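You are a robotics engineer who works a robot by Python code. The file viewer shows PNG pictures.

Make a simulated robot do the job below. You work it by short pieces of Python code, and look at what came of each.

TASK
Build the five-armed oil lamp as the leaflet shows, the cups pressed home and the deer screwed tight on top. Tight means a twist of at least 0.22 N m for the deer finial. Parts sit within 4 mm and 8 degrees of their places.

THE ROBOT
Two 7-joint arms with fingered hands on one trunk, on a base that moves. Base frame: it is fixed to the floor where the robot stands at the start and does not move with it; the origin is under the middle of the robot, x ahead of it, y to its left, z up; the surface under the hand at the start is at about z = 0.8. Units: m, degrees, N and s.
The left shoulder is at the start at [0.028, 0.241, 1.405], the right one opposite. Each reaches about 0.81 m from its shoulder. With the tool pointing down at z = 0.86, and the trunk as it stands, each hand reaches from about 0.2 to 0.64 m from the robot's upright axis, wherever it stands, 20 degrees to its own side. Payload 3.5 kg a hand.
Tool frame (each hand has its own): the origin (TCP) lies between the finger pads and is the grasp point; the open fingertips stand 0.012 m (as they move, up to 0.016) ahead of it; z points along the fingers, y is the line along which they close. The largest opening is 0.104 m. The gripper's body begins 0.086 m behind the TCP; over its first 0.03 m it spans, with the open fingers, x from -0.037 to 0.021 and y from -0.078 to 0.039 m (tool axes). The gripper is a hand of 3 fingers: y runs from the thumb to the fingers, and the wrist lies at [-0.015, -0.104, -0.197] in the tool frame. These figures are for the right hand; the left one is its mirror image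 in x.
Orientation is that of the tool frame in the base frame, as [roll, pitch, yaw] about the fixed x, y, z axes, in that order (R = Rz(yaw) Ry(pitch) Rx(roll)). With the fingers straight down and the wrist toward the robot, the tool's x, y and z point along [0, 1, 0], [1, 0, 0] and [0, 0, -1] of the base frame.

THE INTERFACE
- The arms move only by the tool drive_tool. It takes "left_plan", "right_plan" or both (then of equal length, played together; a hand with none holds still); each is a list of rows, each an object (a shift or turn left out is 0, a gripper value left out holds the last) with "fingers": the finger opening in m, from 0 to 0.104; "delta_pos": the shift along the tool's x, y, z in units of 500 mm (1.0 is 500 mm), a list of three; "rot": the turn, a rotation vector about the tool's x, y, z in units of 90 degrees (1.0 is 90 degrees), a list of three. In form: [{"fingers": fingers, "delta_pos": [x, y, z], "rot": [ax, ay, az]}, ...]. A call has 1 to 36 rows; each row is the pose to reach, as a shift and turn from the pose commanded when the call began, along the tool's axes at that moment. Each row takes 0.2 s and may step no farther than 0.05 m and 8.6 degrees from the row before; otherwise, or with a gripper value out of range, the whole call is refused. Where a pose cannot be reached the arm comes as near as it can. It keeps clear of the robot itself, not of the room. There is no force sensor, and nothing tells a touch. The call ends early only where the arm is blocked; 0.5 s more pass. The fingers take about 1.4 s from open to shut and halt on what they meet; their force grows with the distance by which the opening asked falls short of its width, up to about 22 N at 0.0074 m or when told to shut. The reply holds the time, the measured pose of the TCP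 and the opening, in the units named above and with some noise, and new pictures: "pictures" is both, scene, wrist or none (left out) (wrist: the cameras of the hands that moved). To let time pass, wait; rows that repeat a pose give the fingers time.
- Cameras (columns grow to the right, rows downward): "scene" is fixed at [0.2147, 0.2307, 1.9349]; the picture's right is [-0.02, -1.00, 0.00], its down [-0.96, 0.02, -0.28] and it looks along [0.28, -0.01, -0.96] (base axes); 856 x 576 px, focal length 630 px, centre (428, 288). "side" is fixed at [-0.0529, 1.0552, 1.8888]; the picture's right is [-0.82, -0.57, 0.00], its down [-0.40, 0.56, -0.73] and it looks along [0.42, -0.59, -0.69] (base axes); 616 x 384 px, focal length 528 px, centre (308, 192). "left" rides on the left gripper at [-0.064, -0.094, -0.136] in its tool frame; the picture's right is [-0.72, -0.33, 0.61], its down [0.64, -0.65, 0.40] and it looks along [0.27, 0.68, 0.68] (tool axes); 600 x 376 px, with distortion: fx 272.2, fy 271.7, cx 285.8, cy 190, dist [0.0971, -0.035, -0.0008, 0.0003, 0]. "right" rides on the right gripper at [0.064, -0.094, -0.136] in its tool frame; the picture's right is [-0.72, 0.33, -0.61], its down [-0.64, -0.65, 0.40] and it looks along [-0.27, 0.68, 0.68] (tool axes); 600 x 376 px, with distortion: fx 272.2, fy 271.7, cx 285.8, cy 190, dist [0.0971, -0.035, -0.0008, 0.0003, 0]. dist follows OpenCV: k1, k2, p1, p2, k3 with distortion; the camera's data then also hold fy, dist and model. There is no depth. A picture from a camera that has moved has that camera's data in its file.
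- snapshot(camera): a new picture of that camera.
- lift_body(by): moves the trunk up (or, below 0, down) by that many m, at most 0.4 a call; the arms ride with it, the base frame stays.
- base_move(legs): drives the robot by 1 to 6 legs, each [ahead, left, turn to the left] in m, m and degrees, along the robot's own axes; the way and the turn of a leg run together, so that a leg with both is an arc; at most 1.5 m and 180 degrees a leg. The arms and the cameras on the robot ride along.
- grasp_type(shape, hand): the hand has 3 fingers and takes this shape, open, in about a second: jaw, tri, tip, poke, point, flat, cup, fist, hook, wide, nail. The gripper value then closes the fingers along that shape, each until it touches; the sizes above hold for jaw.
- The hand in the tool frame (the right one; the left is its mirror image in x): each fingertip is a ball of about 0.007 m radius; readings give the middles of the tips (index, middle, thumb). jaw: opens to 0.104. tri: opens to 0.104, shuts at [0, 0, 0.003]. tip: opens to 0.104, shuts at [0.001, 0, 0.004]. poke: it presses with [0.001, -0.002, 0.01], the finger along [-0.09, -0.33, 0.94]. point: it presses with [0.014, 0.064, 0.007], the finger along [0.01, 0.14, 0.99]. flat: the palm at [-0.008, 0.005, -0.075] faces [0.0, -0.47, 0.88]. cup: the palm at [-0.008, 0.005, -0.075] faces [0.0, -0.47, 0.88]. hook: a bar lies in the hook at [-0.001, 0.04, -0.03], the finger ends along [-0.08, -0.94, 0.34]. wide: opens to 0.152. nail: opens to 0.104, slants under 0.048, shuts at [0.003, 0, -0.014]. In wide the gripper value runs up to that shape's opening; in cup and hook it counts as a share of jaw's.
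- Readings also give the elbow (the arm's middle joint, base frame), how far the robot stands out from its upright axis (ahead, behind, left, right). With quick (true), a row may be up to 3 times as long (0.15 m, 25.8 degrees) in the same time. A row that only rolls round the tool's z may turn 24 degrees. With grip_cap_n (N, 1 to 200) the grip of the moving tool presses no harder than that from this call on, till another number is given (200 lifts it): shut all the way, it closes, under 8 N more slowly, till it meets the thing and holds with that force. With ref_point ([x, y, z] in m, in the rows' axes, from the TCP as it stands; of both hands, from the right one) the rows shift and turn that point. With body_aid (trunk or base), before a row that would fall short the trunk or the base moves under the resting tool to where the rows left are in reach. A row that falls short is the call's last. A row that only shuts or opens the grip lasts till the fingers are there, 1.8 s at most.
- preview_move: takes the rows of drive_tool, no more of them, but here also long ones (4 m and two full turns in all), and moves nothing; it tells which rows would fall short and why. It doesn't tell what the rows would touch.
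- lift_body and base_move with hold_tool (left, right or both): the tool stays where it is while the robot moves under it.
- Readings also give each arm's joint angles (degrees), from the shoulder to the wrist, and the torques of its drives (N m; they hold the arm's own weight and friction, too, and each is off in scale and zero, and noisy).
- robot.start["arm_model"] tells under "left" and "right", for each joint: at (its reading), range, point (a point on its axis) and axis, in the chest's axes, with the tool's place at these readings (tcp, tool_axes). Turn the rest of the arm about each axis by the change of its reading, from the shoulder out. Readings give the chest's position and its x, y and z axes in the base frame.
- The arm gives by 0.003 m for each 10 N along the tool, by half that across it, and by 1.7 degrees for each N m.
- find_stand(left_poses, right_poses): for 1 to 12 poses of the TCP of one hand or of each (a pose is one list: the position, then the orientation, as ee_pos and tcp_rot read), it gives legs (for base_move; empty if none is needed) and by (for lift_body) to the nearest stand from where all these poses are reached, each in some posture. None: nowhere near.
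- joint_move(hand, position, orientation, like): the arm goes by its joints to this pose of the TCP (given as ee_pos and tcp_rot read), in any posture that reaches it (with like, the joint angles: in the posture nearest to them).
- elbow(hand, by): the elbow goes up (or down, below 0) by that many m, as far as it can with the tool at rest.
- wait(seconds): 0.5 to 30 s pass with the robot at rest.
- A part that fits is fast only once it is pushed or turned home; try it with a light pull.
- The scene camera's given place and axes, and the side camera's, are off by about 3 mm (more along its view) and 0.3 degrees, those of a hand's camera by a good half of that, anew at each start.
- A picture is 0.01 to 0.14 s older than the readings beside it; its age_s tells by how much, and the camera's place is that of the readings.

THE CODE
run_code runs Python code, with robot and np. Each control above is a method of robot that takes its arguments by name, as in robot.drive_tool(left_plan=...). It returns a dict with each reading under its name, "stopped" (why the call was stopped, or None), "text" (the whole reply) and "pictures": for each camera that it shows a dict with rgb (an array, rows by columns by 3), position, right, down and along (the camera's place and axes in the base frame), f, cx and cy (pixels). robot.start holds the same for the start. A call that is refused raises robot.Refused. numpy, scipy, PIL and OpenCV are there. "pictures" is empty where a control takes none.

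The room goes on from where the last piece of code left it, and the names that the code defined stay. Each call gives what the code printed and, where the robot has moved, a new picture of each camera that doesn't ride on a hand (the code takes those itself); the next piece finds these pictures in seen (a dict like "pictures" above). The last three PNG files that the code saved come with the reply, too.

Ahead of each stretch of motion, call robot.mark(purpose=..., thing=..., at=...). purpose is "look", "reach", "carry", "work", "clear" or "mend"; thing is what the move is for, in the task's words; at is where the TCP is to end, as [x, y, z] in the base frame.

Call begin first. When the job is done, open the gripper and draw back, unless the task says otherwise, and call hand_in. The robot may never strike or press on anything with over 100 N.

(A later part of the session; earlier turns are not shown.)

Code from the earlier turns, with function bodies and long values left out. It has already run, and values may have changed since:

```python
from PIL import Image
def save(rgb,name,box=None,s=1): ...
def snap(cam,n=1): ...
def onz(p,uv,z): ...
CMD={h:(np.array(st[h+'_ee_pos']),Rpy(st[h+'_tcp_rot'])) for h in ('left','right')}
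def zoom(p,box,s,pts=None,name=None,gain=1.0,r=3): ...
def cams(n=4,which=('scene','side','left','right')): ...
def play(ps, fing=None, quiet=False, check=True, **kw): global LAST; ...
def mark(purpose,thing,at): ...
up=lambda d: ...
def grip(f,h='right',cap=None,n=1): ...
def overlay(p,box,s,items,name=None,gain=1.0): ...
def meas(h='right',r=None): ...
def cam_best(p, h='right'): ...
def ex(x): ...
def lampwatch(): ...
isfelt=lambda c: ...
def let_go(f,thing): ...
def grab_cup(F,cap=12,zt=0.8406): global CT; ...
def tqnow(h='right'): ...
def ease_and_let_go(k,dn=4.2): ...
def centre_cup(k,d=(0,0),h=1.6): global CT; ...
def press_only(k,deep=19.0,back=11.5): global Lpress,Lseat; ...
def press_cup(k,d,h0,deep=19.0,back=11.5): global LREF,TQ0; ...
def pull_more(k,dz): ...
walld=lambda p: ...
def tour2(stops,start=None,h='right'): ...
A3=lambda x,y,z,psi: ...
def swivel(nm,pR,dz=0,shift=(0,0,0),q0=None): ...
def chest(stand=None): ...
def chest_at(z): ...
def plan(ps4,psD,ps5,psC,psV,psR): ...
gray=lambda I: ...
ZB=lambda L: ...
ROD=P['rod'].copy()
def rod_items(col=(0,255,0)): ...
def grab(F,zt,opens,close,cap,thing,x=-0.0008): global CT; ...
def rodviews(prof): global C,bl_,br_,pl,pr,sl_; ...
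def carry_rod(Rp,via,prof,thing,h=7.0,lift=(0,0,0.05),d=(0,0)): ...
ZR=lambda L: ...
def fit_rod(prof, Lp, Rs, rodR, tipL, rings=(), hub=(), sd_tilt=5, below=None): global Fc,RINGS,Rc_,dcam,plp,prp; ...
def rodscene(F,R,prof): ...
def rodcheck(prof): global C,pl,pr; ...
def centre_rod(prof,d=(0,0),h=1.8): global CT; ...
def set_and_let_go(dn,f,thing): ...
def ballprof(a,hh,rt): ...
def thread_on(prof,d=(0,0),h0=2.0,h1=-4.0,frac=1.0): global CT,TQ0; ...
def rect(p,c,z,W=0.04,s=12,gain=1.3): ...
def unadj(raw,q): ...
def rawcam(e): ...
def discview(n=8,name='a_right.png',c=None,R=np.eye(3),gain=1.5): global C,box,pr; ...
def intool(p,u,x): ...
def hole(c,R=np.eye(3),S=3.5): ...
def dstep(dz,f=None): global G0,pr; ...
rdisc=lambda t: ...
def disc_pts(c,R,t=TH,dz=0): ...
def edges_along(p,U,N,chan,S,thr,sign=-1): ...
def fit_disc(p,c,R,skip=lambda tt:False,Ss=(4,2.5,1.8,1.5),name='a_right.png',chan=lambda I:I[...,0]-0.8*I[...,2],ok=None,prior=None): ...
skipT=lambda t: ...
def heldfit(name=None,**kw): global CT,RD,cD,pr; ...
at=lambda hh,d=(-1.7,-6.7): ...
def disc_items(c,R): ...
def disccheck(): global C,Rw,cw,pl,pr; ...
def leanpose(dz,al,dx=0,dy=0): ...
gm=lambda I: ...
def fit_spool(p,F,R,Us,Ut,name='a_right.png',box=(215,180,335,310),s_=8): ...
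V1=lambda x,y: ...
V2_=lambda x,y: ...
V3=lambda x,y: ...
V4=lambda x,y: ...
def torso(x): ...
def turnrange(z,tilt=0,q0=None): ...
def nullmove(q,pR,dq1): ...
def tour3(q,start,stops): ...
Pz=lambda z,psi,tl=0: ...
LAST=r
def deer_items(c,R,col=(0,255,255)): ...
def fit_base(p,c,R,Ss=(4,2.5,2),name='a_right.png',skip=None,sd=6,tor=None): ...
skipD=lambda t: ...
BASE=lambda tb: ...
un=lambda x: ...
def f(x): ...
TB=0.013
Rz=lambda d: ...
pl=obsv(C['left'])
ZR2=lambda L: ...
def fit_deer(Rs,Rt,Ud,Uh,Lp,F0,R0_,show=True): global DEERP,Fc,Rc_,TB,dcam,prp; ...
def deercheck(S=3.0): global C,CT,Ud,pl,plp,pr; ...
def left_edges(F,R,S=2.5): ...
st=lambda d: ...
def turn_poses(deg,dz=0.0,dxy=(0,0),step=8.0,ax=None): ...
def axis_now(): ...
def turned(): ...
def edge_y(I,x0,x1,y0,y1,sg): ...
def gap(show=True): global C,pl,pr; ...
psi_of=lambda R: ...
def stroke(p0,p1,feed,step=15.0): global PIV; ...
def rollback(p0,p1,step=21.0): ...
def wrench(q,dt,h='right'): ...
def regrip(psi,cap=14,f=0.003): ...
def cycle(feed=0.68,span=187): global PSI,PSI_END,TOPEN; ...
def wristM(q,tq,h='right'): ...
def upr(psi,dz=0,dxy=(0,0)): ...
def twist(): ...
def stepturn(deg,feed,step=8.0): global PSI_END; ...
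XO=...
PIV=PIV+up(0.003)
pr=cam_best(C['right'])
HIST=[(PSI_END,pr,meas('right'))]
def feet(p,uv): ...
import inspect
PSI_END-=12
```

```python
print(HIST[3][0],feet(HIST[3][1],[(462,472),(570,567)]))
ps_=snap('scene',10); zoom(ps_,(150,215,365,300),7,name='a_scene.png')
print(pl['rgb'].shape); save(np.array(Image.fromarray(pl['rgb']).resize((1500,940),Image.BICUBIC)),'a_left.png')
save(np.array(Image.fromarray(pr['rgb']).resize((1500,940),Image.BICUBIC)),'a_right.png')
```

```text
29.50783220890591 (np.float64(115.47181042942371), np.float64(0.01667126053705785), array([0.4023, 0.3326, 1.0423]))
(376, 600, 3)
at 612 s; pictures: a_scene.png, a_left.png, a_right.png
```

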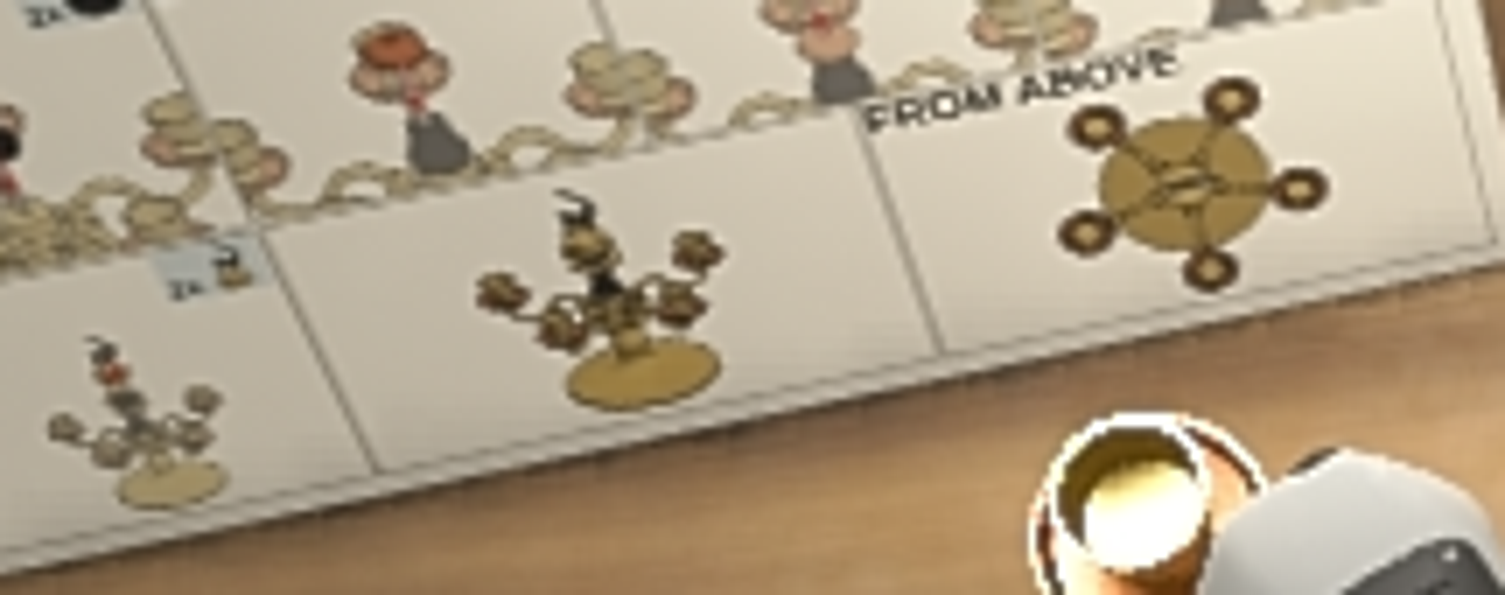

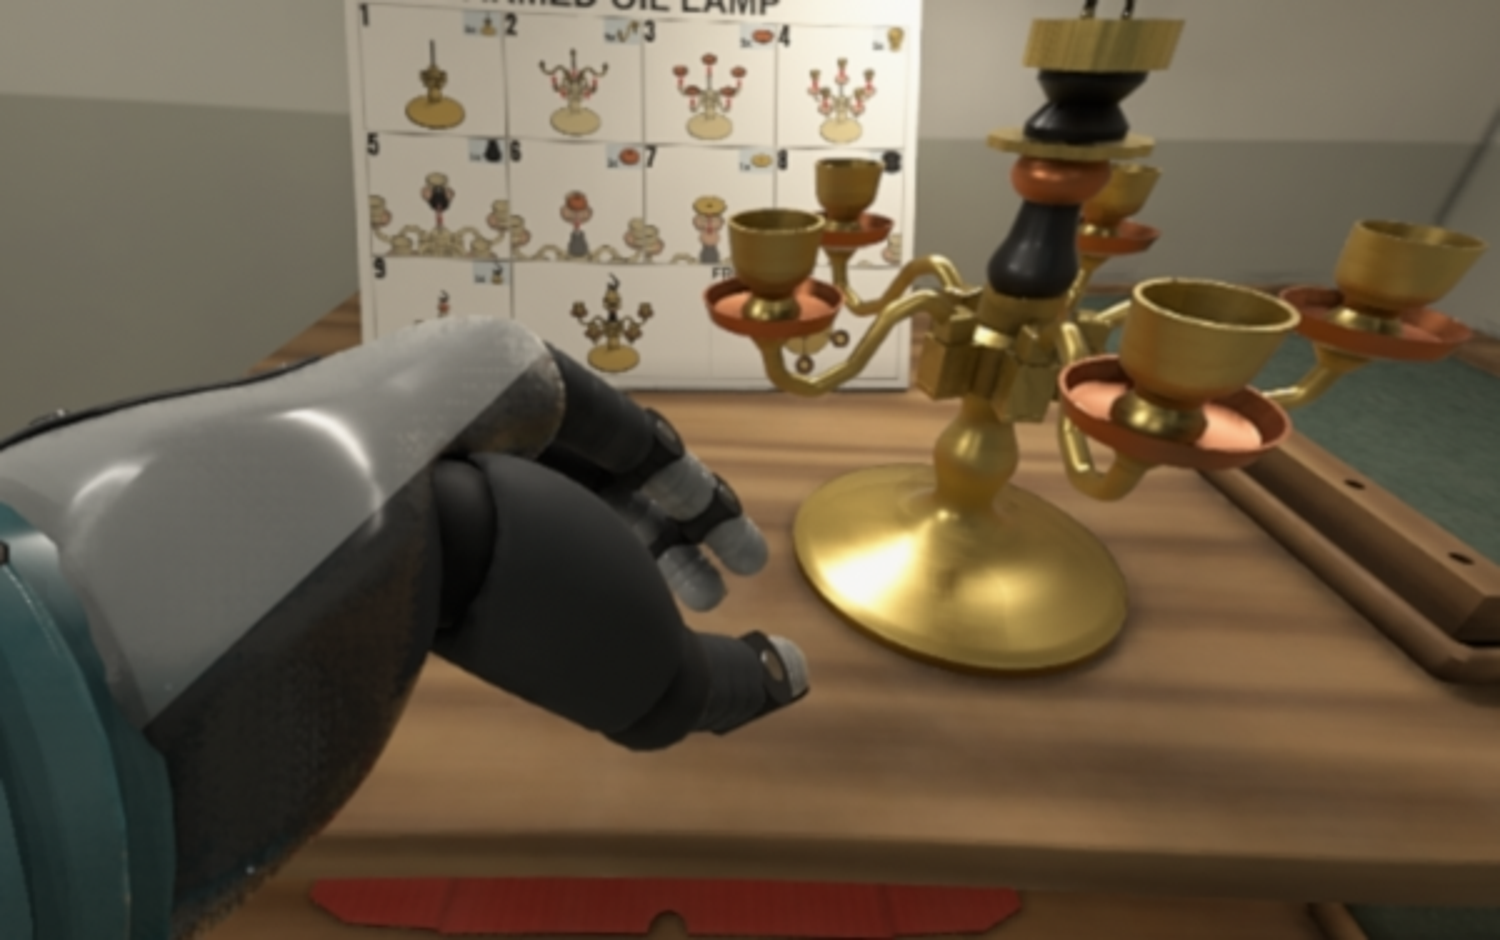

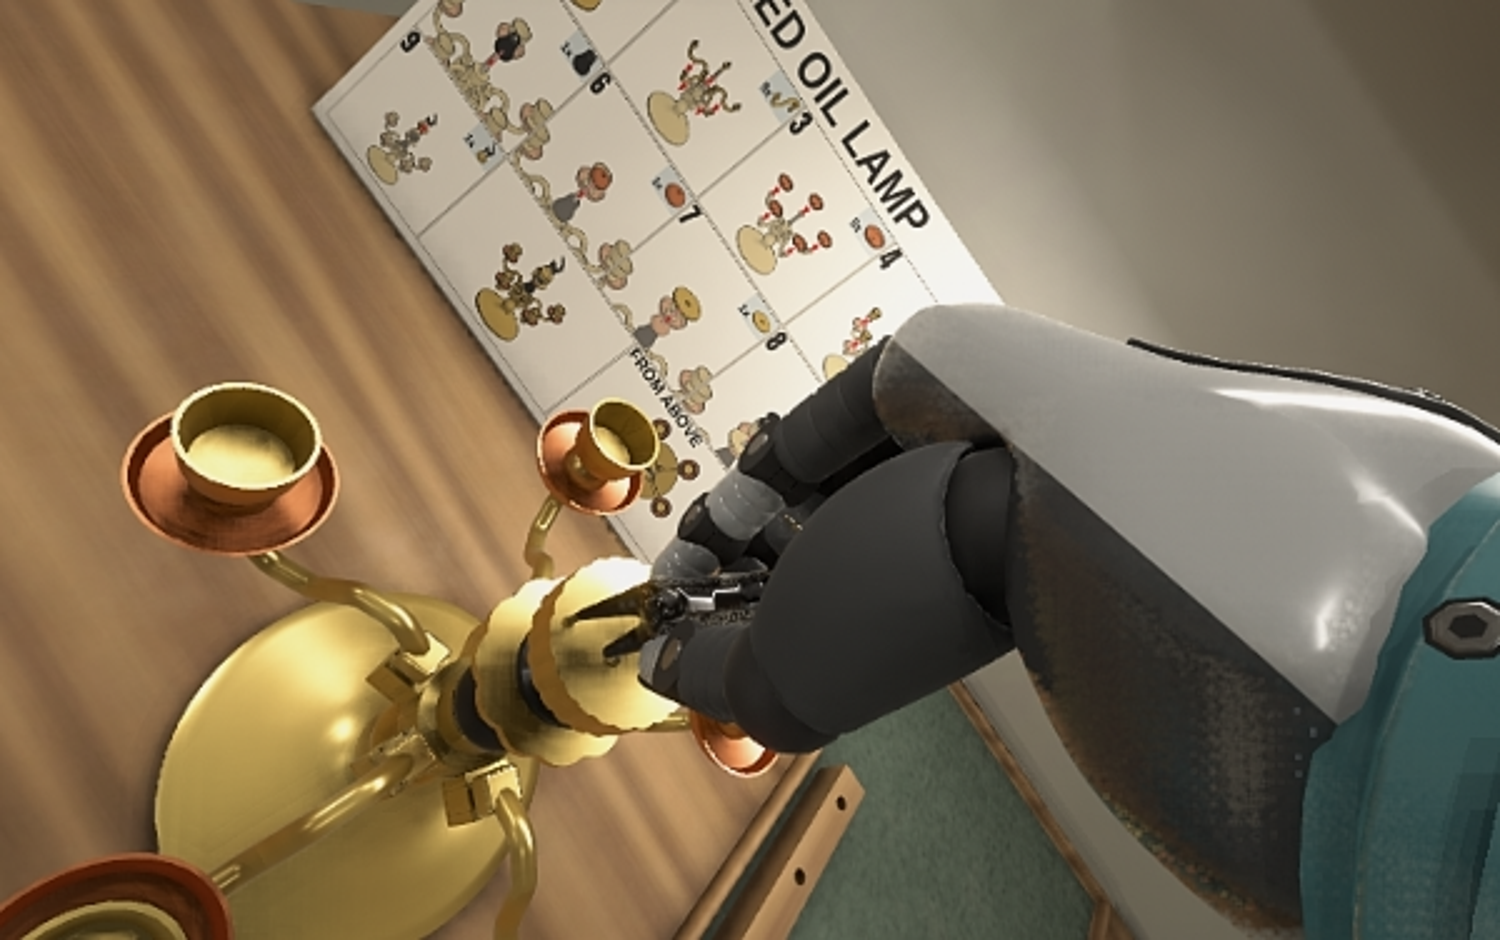

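```python
ps=[upr(PSI_END-4*k,-0.4*k) for k in (1,2,3)]
mark('work','deer finial',ps[-1][0]); play({'right':ps},grip_cap_n=21); PIV=PIV-up(0.0012); PSI_END-=12; twist()
gap(); lampwatch(); HIST.append((PSI_END,pr,meas('right'))); TEND=tqnow(); QEND=LAST['right_joint angles']
```

```text
right t 612.8 pos [0.4133 0.3288 1.0726] err mm [ 3.  -3.7 -0.7] rot err [0.25 0.23 0.68] w 0.0093 elbow [0.4995, 0.0782, 1.3413] q [101.3, 37.1, -108.3, 132.2, 53.9, -94.9, 122.2] tq [13.95, -1.74, 7.45, -0.47, -1.27, -0.32, 0.59] chest z 1.3152 
M [-1.21  0.66  0.24] twist 0.304 t7 0.49 tips [[0.0065, 0.0059, 0.0025], [-0.0099, 0.0108, 0.0062], [-0.0034, -0.014, 0.0015]]
bottom edge L 27.02 R 28.04  top edge 7.98 spool top 28.16 disc 60.80  gap mm 0.78
lamp px {'leaflet': [-0.2, 0.15], 'hub': [-0.2, 0.05], 'baseR': [0.15, -0.2], 'baseL': [-0.01, -0.14], 'cupE': [-0.2, 0.1]}
at 613 s; pictures: scene, side, a_left.png, a_right.png
```

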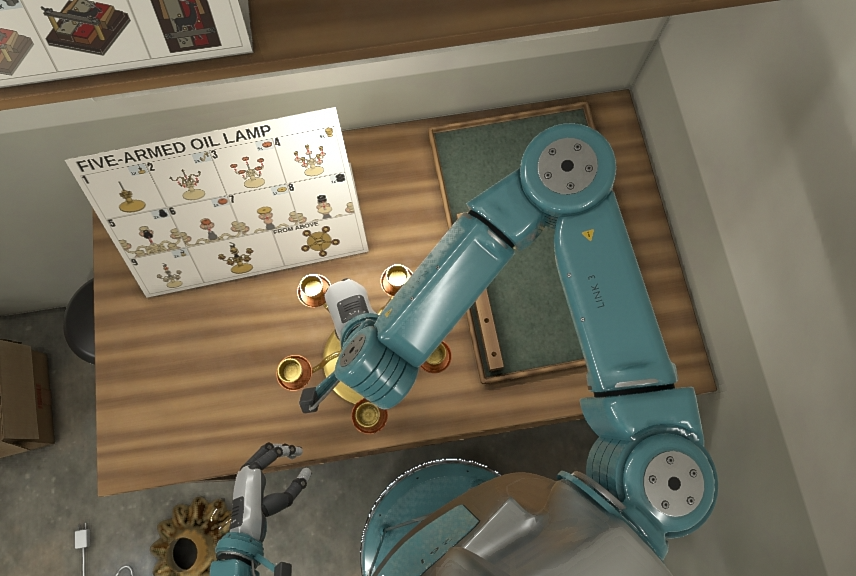

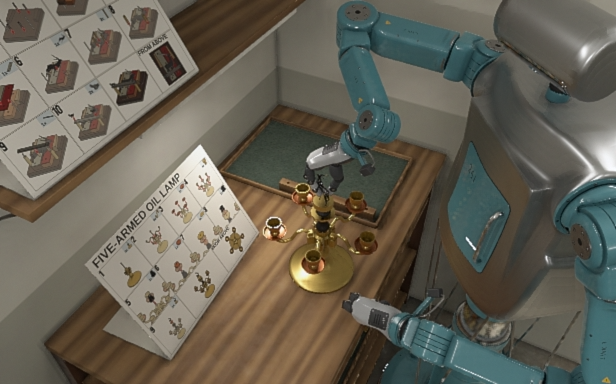

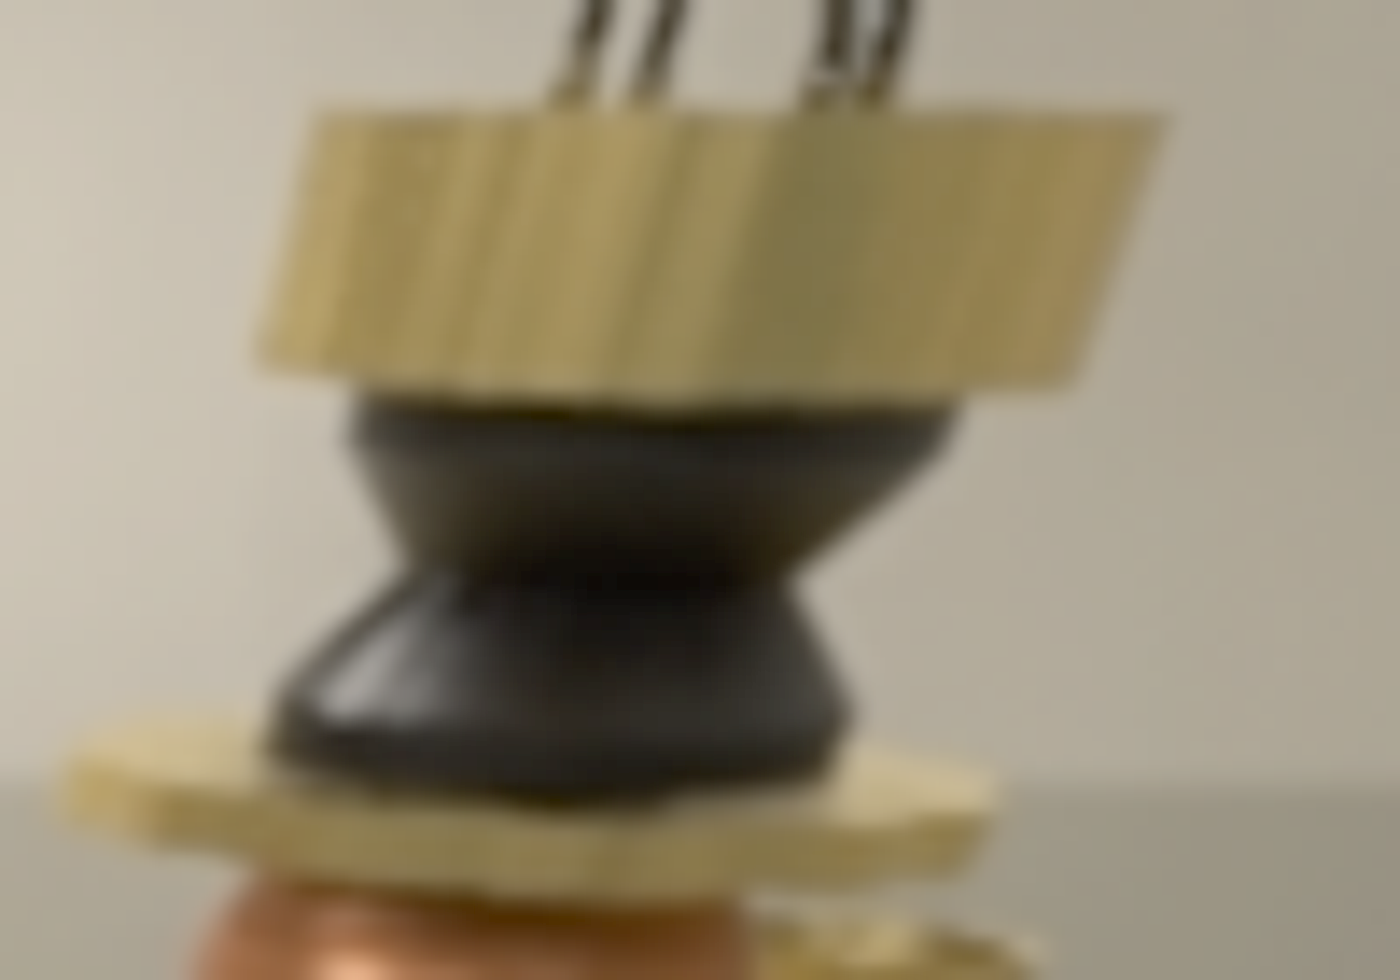

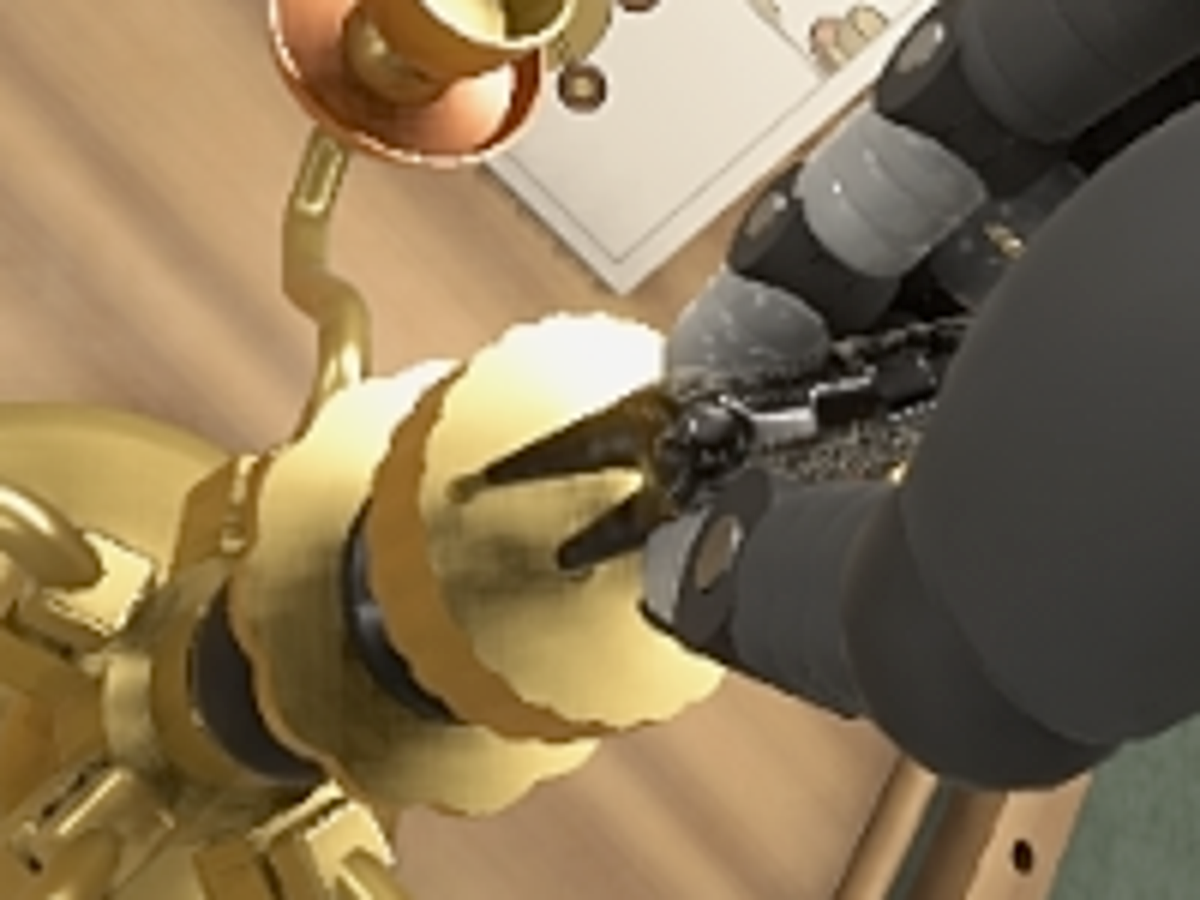

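```python
PL_PREV=pl
mark('clear','deer finial',CMD['right'][0]); play({'right':[CMD['right']]},{'right':[0.076]},check=False); twist()
T0=tqnow(); print('dt',TEND-T0); x_=wrench(QEND,TEND-T0)
gap(); lampwatch(); pm,Rm=meas('right'); print(pm, Rm.T@(ROD-pm))
c_=np.array([pm[0],pm[1],1.0288+TB])-Rm[:,0]*XO-Rm[:,1]*0.001
overlay(pr,(170,180,330,310),8,deer_items(c_,Rz(PSI_END-90+42)),name='a_right.png',gain=1.2)
```

```text
right t 615.4 pos [0.414  0.3303 1.0745] err mm [ 3.6 -2.2  1.1] rot err [ 0.14 -0.18 -0.12] w 0.0771 elbow [0.4985, 0.0807, 1.3446] q [101.8, 36.3, -108.7, 131.7, 54.4, -95.3, 123.1] tq [10.92, -0.78, 4.93, 0.17, -0.25, -0.4, 0.19] chest z 1.3158 
M [-0.41 -0.05  0.28] twist 0.029 t7 -0.01 tips [[0.0064, 0.0453, 0.004], [-0.0113, 0.0454, 0.0031], [0.0004, -0.0459, 0.0032]]
dt [ 3.03 -0.96  2.52 -0.64 -1.02  0.08  0.4 ]
F [-0.3  3.2  6.2] M [-0.   -0.01 -0.28] res [ 0.3  -0.63 -0.06  0.01  0.   -0.    0.  ] sd [0.64 0.68 0.8  0.1  0.1  0.07]
bottom edge L 26.96 R 27.94  top edge 7.98 spool top 28.06 disc 60.72  gap mm 0.77
lamp px {'leaflet': [0.25, 0.19], 'hub': [-0.28, -0.07], 'baseR': [-0.1, -0.43], 'baseL': [-0.14, -0.34], 'cupE': [-0.1, -0.05]}
[0.414  0.3303 1.0745] [-0.0028 -0.001   0.0369]
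at 615 s; pictures: scene, side, a_left.png, a_right.png
```

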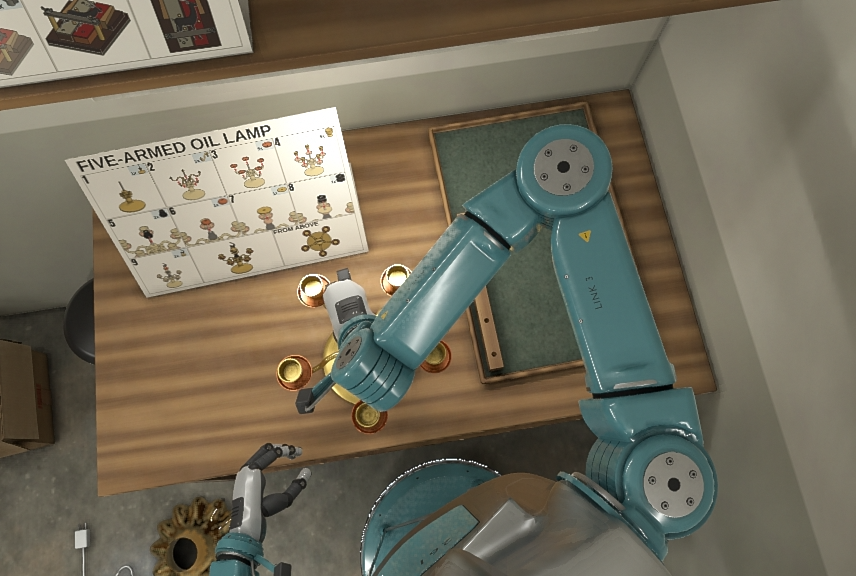

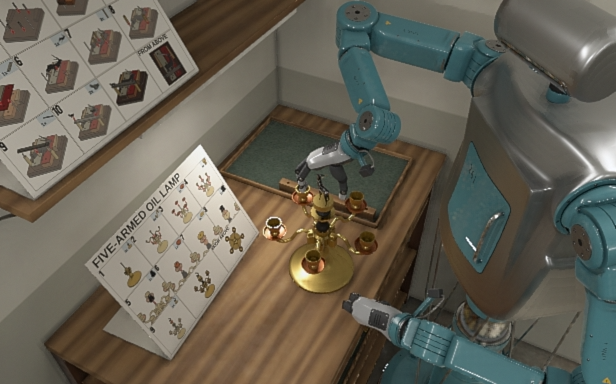

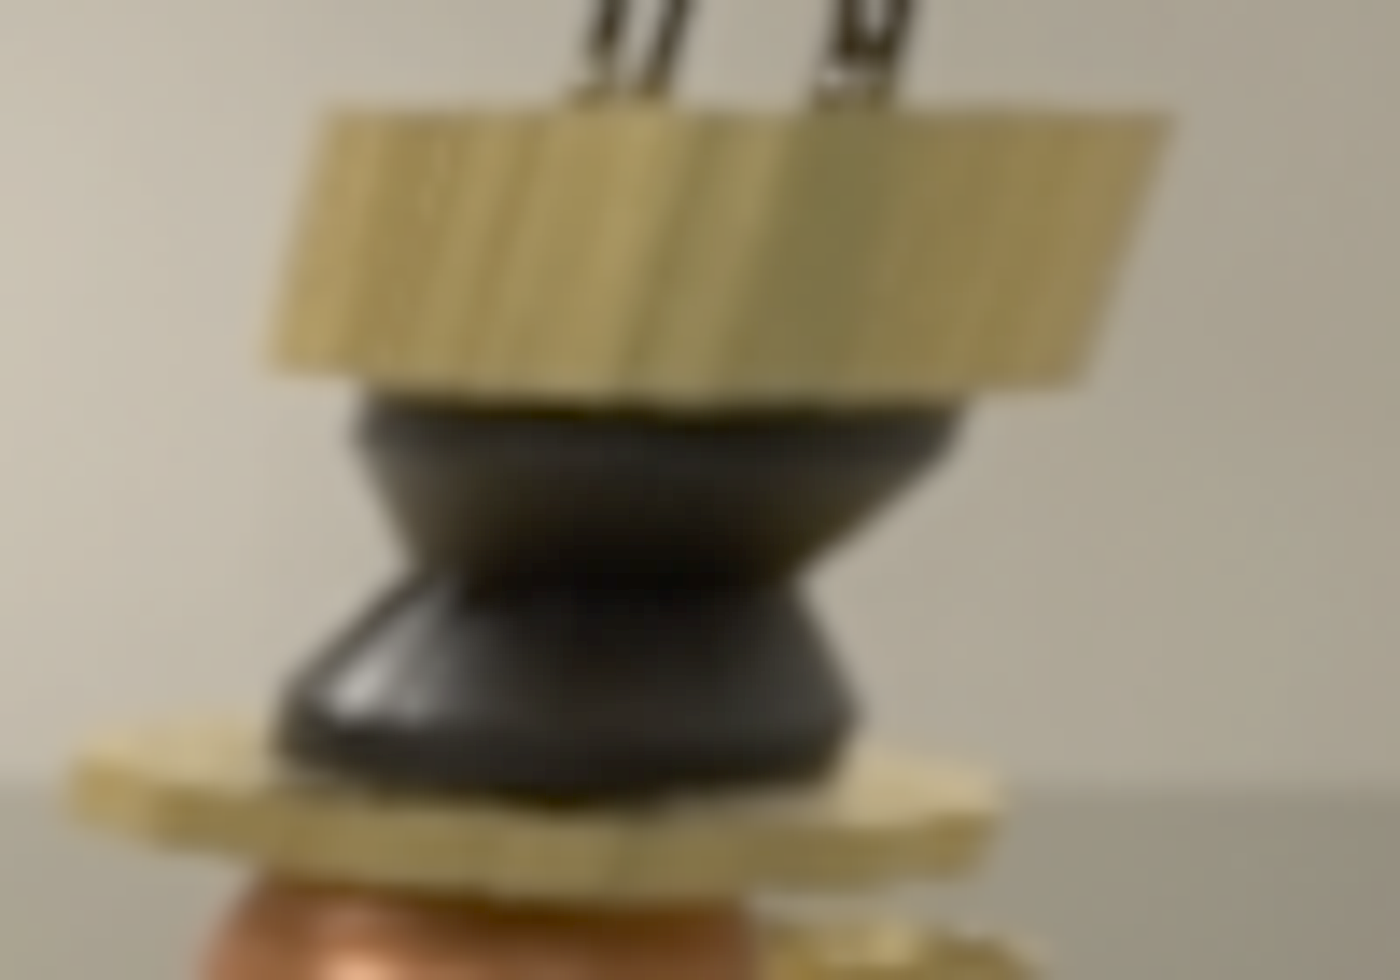

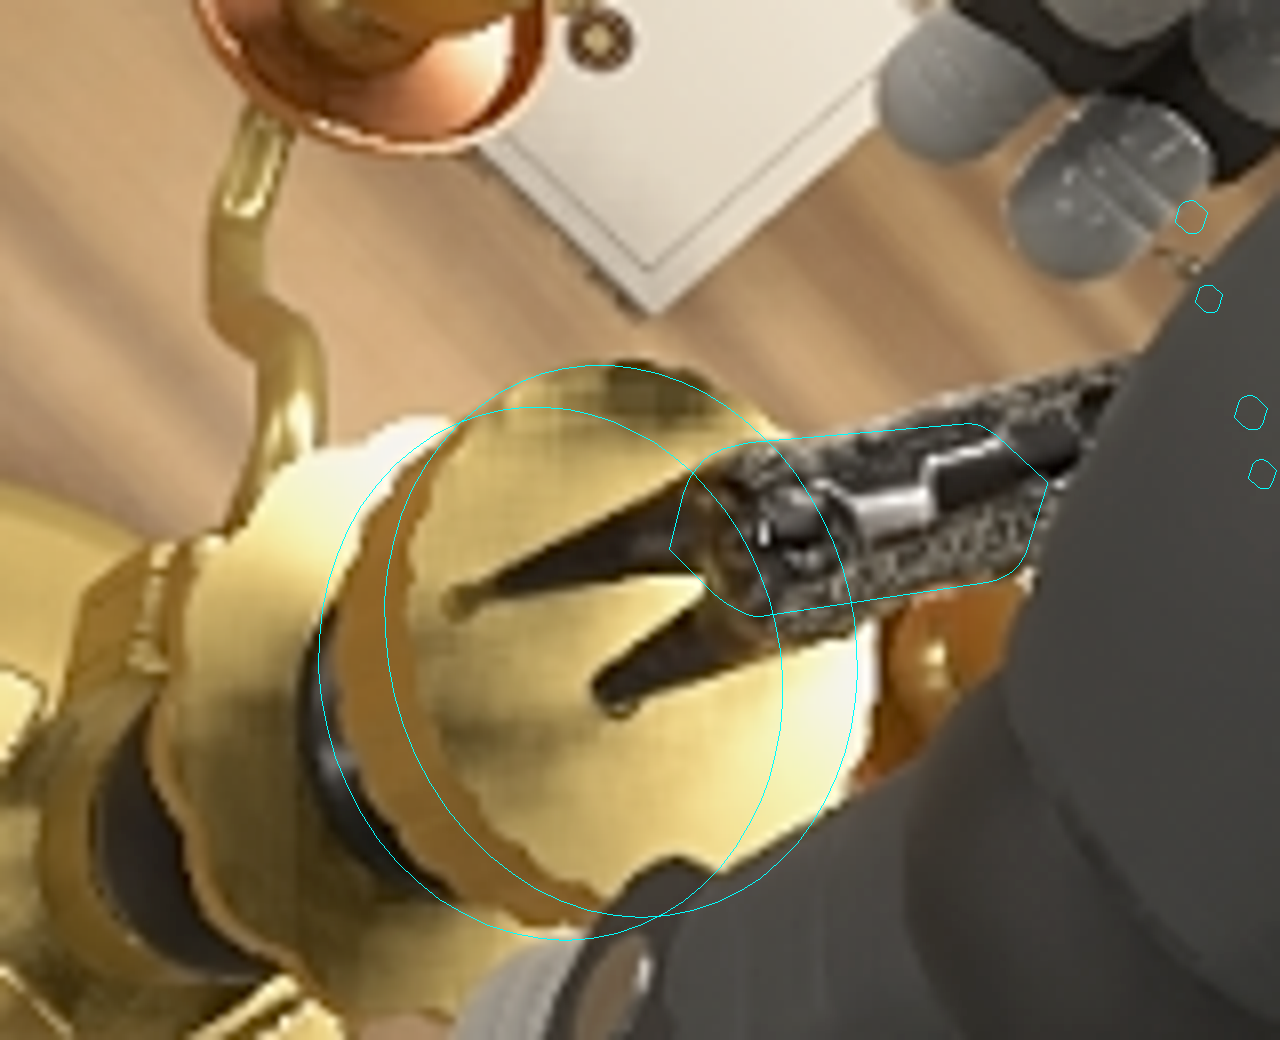

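```python
def feet8(p,uv): return feet(p,[((170+u/8-150)*6,(180+v/8-170)*6) for u,v in uv])
print('now',feet8(pr,[(460,603),(620,705)]),'as when aligned',feet8(pr,[(535,443),(552,628)]))
X0=XO; ps=[]
for t in np.arange(1,6)/5:
    XO=X0+(0.004-X0)*t; ps.append(upr(PSI_END+36*t,7.0*t))
PIV=PIV+up(0.007); PSI_END+=36
mark('reach','deer finial',ps[-1][0]); play({'right':ps},{'right':[0.076,0.076,0.07,0.062,0.054]}); twist(); T0=tqnow()
C=cams(4,('right',)); pr=cam_best(C['right']); pm,Rm=meas('right')
c_=np.array([pm[0],pm[1],1.0288+TB])-Rm[:,0]*XO-Rm[:,1]*0.001
overlay(pr,(170,180,330,310),8,deer_items(c_,Rz(PSI_END-90+12)),name='a_right.png',gain=1.2);
```

```text
now (np.float64(111.58364230786748), np.float64(0.016976451133710945), array([0.4037, 0.3324, 1.0423])) as when aligned (np.float64(53.878183029794606), np.float64(0.016263081906102175), array([0.4108, 0.34  , 1.0423]))
right t 616.9 pos [0.411  0.3324 1.0811] err mm [ 4.1 -1.7  0.7] rot err [ 0.23 -0.16  0.07] w 0.0512 elbow [0.5028, 0.0092, 1.3511] q [106.4, 49.9, -113.1, 135.9, 47.8, -68.4, 86.7] tq [9.49, -0.5, 4.71, 0.7, -0.36, 0.17, 0.22] chest z 1.3157 
M [-0.48  0.25  0.09] twist -0.008 t7 0.03 tips [[0.0059, 0.0314, 0.0036], [-0.0108, 0.0345, 0.0038], [-0.0006, -0.0322, 0.0031]]
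at 617 s; pictures: scene, side, a_right.png
```

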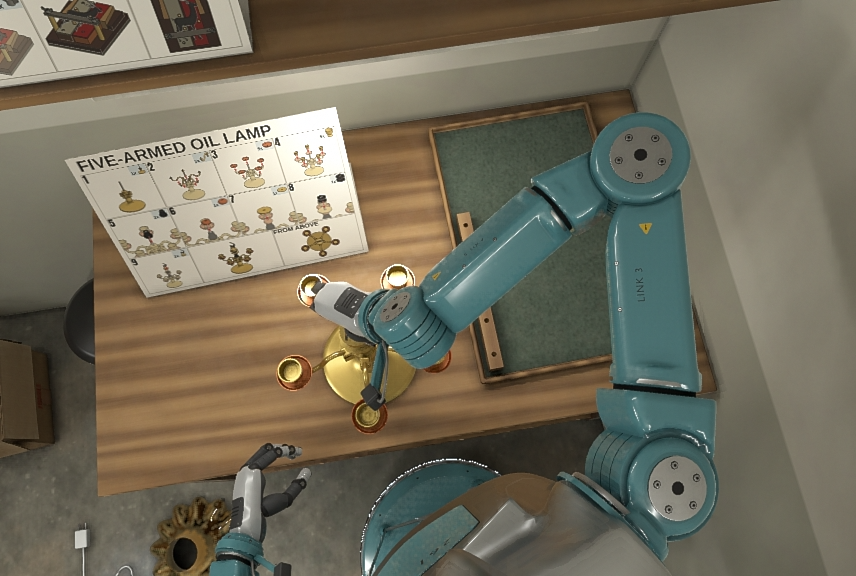

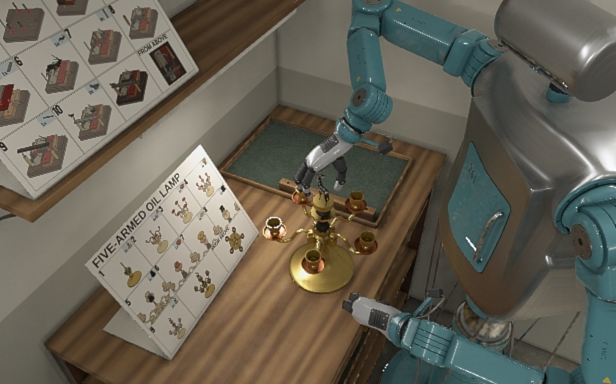

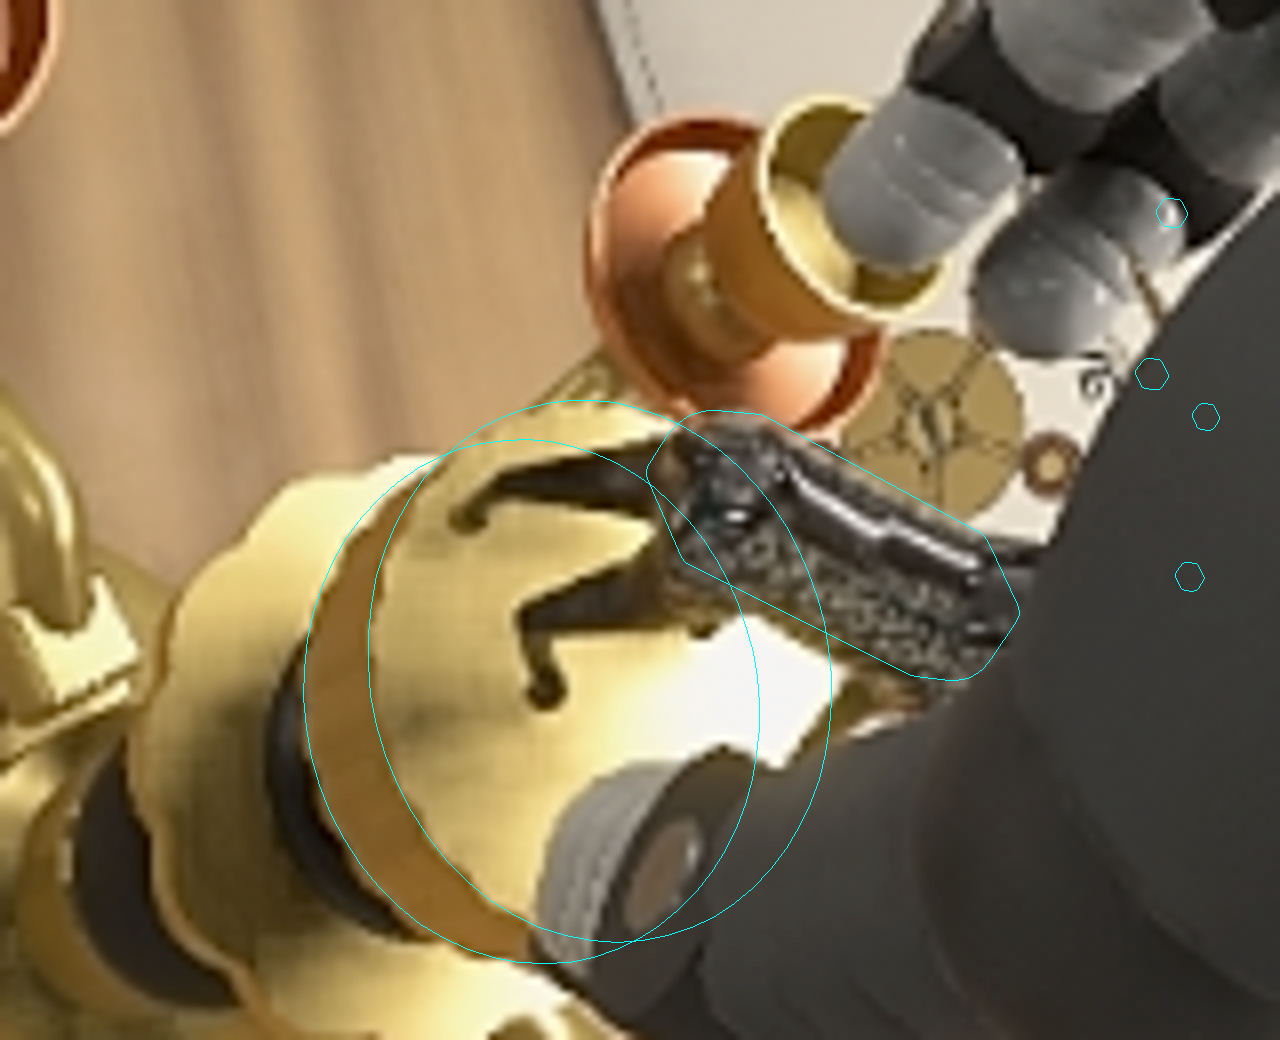

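```python
print(feet8(pr,[(468,518),(545,688)]))
mark('reach','deer finial',CMD['right'][0]); grip(0.002,cap=21); twist()
for i in range(2):
    stroke(PSI_END,PSI_END-9,0.0,4.5); PSI_END-=9; t_=twist()
    if t_>0.34: break
gap(); lampwatch(); HIST.append((PSI_END,pr,meas('right'))); TEND=tqnow(); QEND=LAST['right_joint angles']
```

```text
(np.float64(112.33561130225283), np.float64(0.016262933645403904), array([0.4023, 0.334 , 1.0423]))
right t 619.2 pos [0.4108 0.3324 1.0819] err mm [ 3.9 -1.7  1.6] rot err [ 0.3  -0.02 -0.1 ] w 0.0105 elbow [0.5015, 0.0111, 1.3545] q [106.4, 49.9, -113.0, 135.8, 47.9, -68.5, 86.8] tq [9.71, -1.2, 4.19, 0.7, -0.07, -0.29, 0.16] chest z 1.3157 
tips [[0.0053, 0.0059, 0.0051], [-0.0112, 0.0106, 0.0045], [-0.0007, -0.0178, 0.0031]]
M [-0.12 -0.14  0.31] twist 0.034 t7 -0.04 tips [[0.0053, 0.0059, 0.0051], [-0.0112, 0.0106, 0.0045], [-0.0007, -0.0178, 0.0031]]
right t 620.2 pos [0.4108 0.3347 1.0828] err mm [3.3 0.3 2.5] rot err [ 0.04 -0.03  0.27] w 0.008 elbow [0.5038, 0.026, 1.3509] q [105.2, 46.4, -111.3, 135.6, 48.5, -76.0, 96.1] tq [8.88, -0.07, 3.34, -0.27, -0.01, -1.18, 0.17] chest z 1.3157 
M [-0.18 -0.83  0.84] twist 0.203 t7 -0.03 tips [[0.0034, 0.0049, 0.0042], [-0.0112, 0.0106, 0.0045], [-0.0043, -0.018, 0.0024]]
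right t 621.1 pos [0.4104 0.3354 1.0831] err mm [2.1 0.9 2.7] rot err [ 0.24 -0.05  0.49] w 0.0072 elbow [0.5017, 0.0478, 1.3469] q [104.1, 43.0, -109.8, 135.0, 49.8, -83.3, 105.1] tq [9.51, 0.78, 2.76, 0.16, 0.5, -1.66, 0.1] chest z 1.3155 
M [ 0.04 -1.32  1.12] twist 0.247 t7 -0.12 tips [[0.0042, 0.0029, 0.0029], [-0.0117, 0.0117, 0.0043], [-0.0061, -0.0171, 0.0031]]
bottom edge L 27.24 R 28.56  top edge 8.14 spool top 28.32 disc 60.76  gap mm 0.63
lamp px {'leaflet': [0.66, 0.24], 'hub': [-0.18, -0.09], 'baseR': [-0.1, -0.42], 'baseL': [-0.14, -0.36], 'cupE': [0.06, -0.1]}
at 621 s; pictures: scene, side, a_left.png, a_right.png
```

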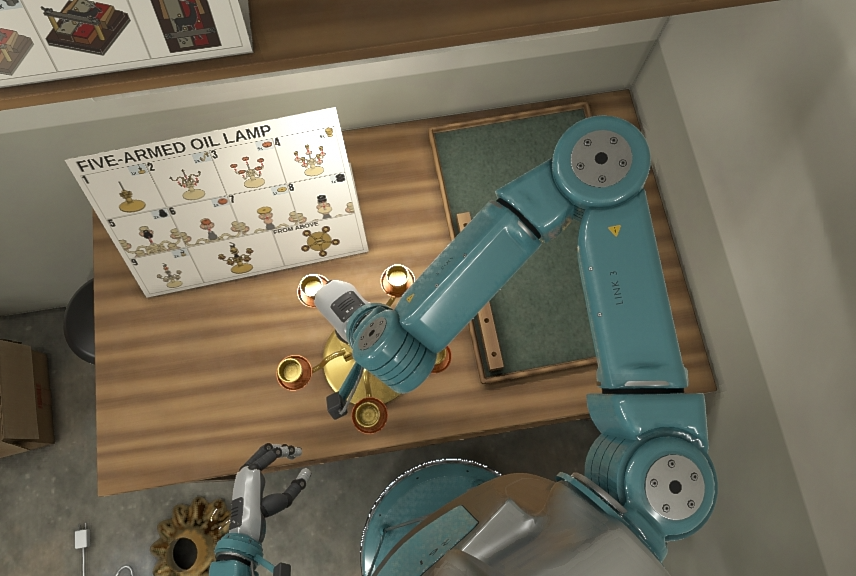

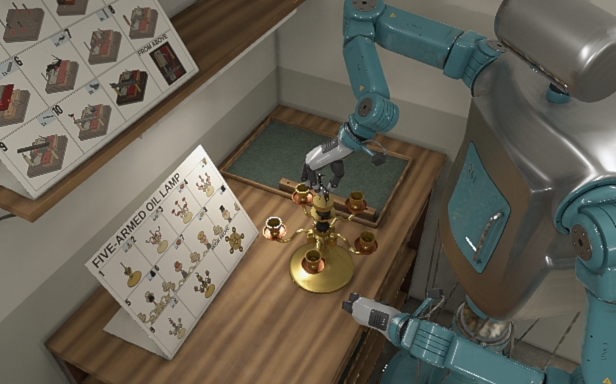

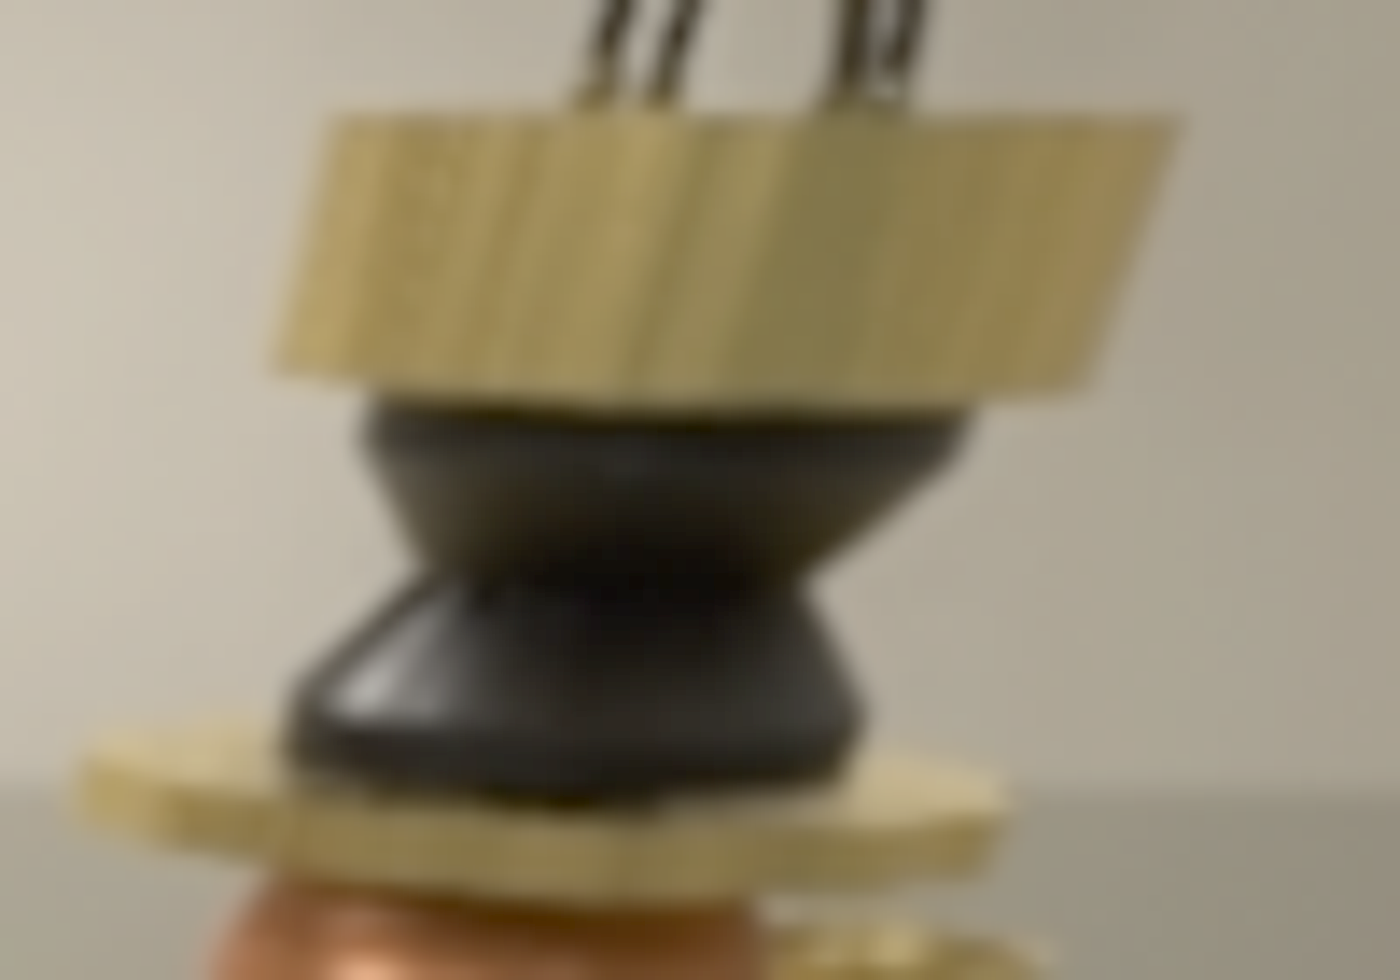

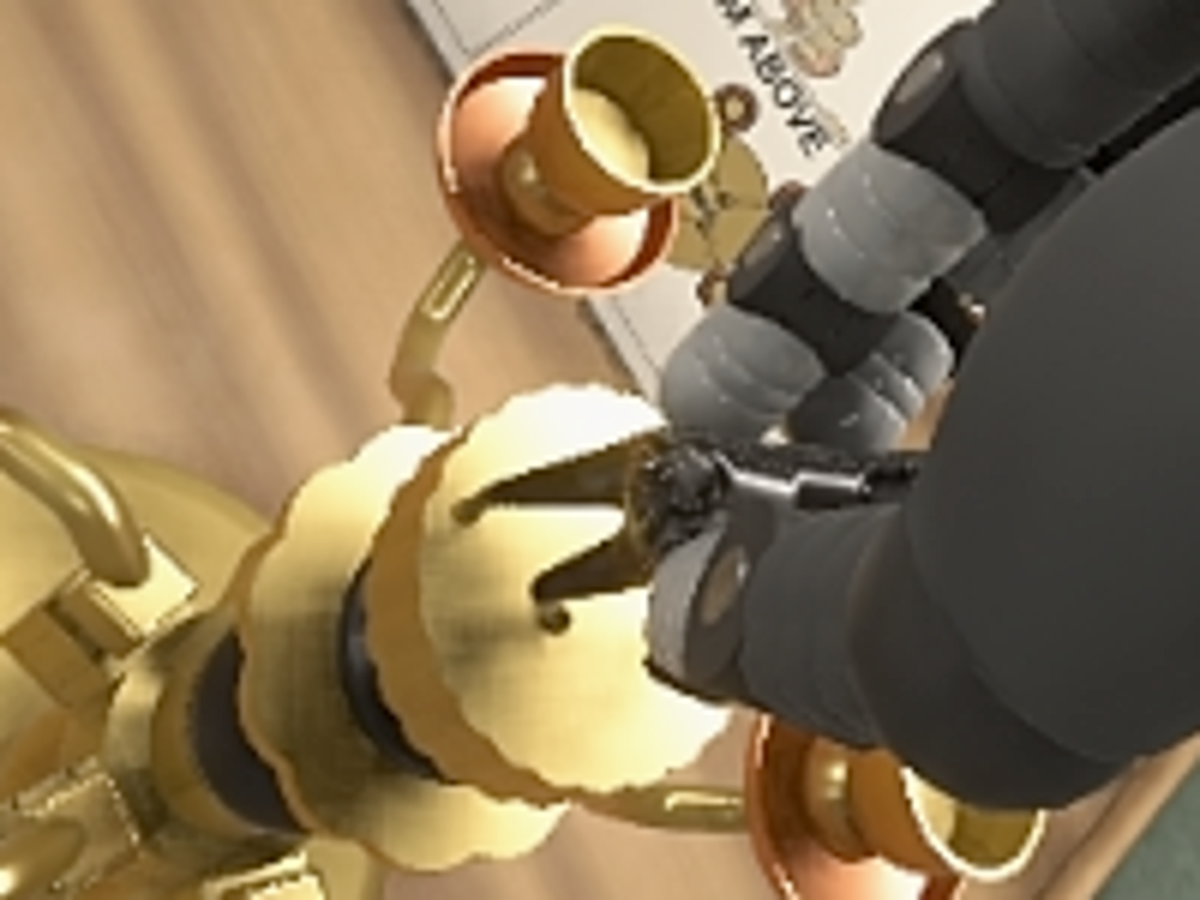

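```python
print(feet(pr,[(466,512),(555,620)]))
ps=[]
for k in (1,2,3):
    XO=0.004+0.0005*k; ps.append(upr(PSI_END-4*k,-0.3*k))
mark('work','deer finial',ps[-1][0]); play({'right':ps}); PIV=PIV-up(0.0009); PSI_END-=12; twist()
gap(); lampwatch(); HIST.append((PSI_END,pr,meas('right'))); TEND=tqnow(); QEND=LAST['right_joint angles']
```

```text
(np.float64(111.48619247421772), np.float64(0.016613235598986722), array([0.4027, 0.3334, 1.0423]))
right t 622.1 pos [0.4113 0.336  1.0828] err mm [2.7 0.1 3.3] rot err [ 0.15 -0.26  0.88] w 0.0072 elbow [0.5, 0.0717, 1.3475] q [103.7, 38.0, -108.8, 132.8, 53.5, -91.3, 116.5] tq [7.44, 0.67, 2.78, 0.2, 0.69, -0.19, 0.48] chest z 1.3145 
M [ 0.54 -0.1   0.67] twist 0.474 t7 0.36 tips [[0.004, 0.0027, 0.0032], [-0.0103, 0.0138, 0.0046], [-0.0082, -0.0186, 0.0021]]
bottom edge L 27.20 R 28.40  top edge 8.10 spool top 28.28 disc 60.72  gap mm 0.67
lamp px {'leaflet': [0.33, 0.26], 'hub': [-0.27, -0.16], 'baseR': [-0.15, -0.54], 'baseL': [-0.17, -0.46], 'cupE': [-0.05, -0.12]}
at 622 s; pictures: scene, side, a_left.png, a_right.png
```

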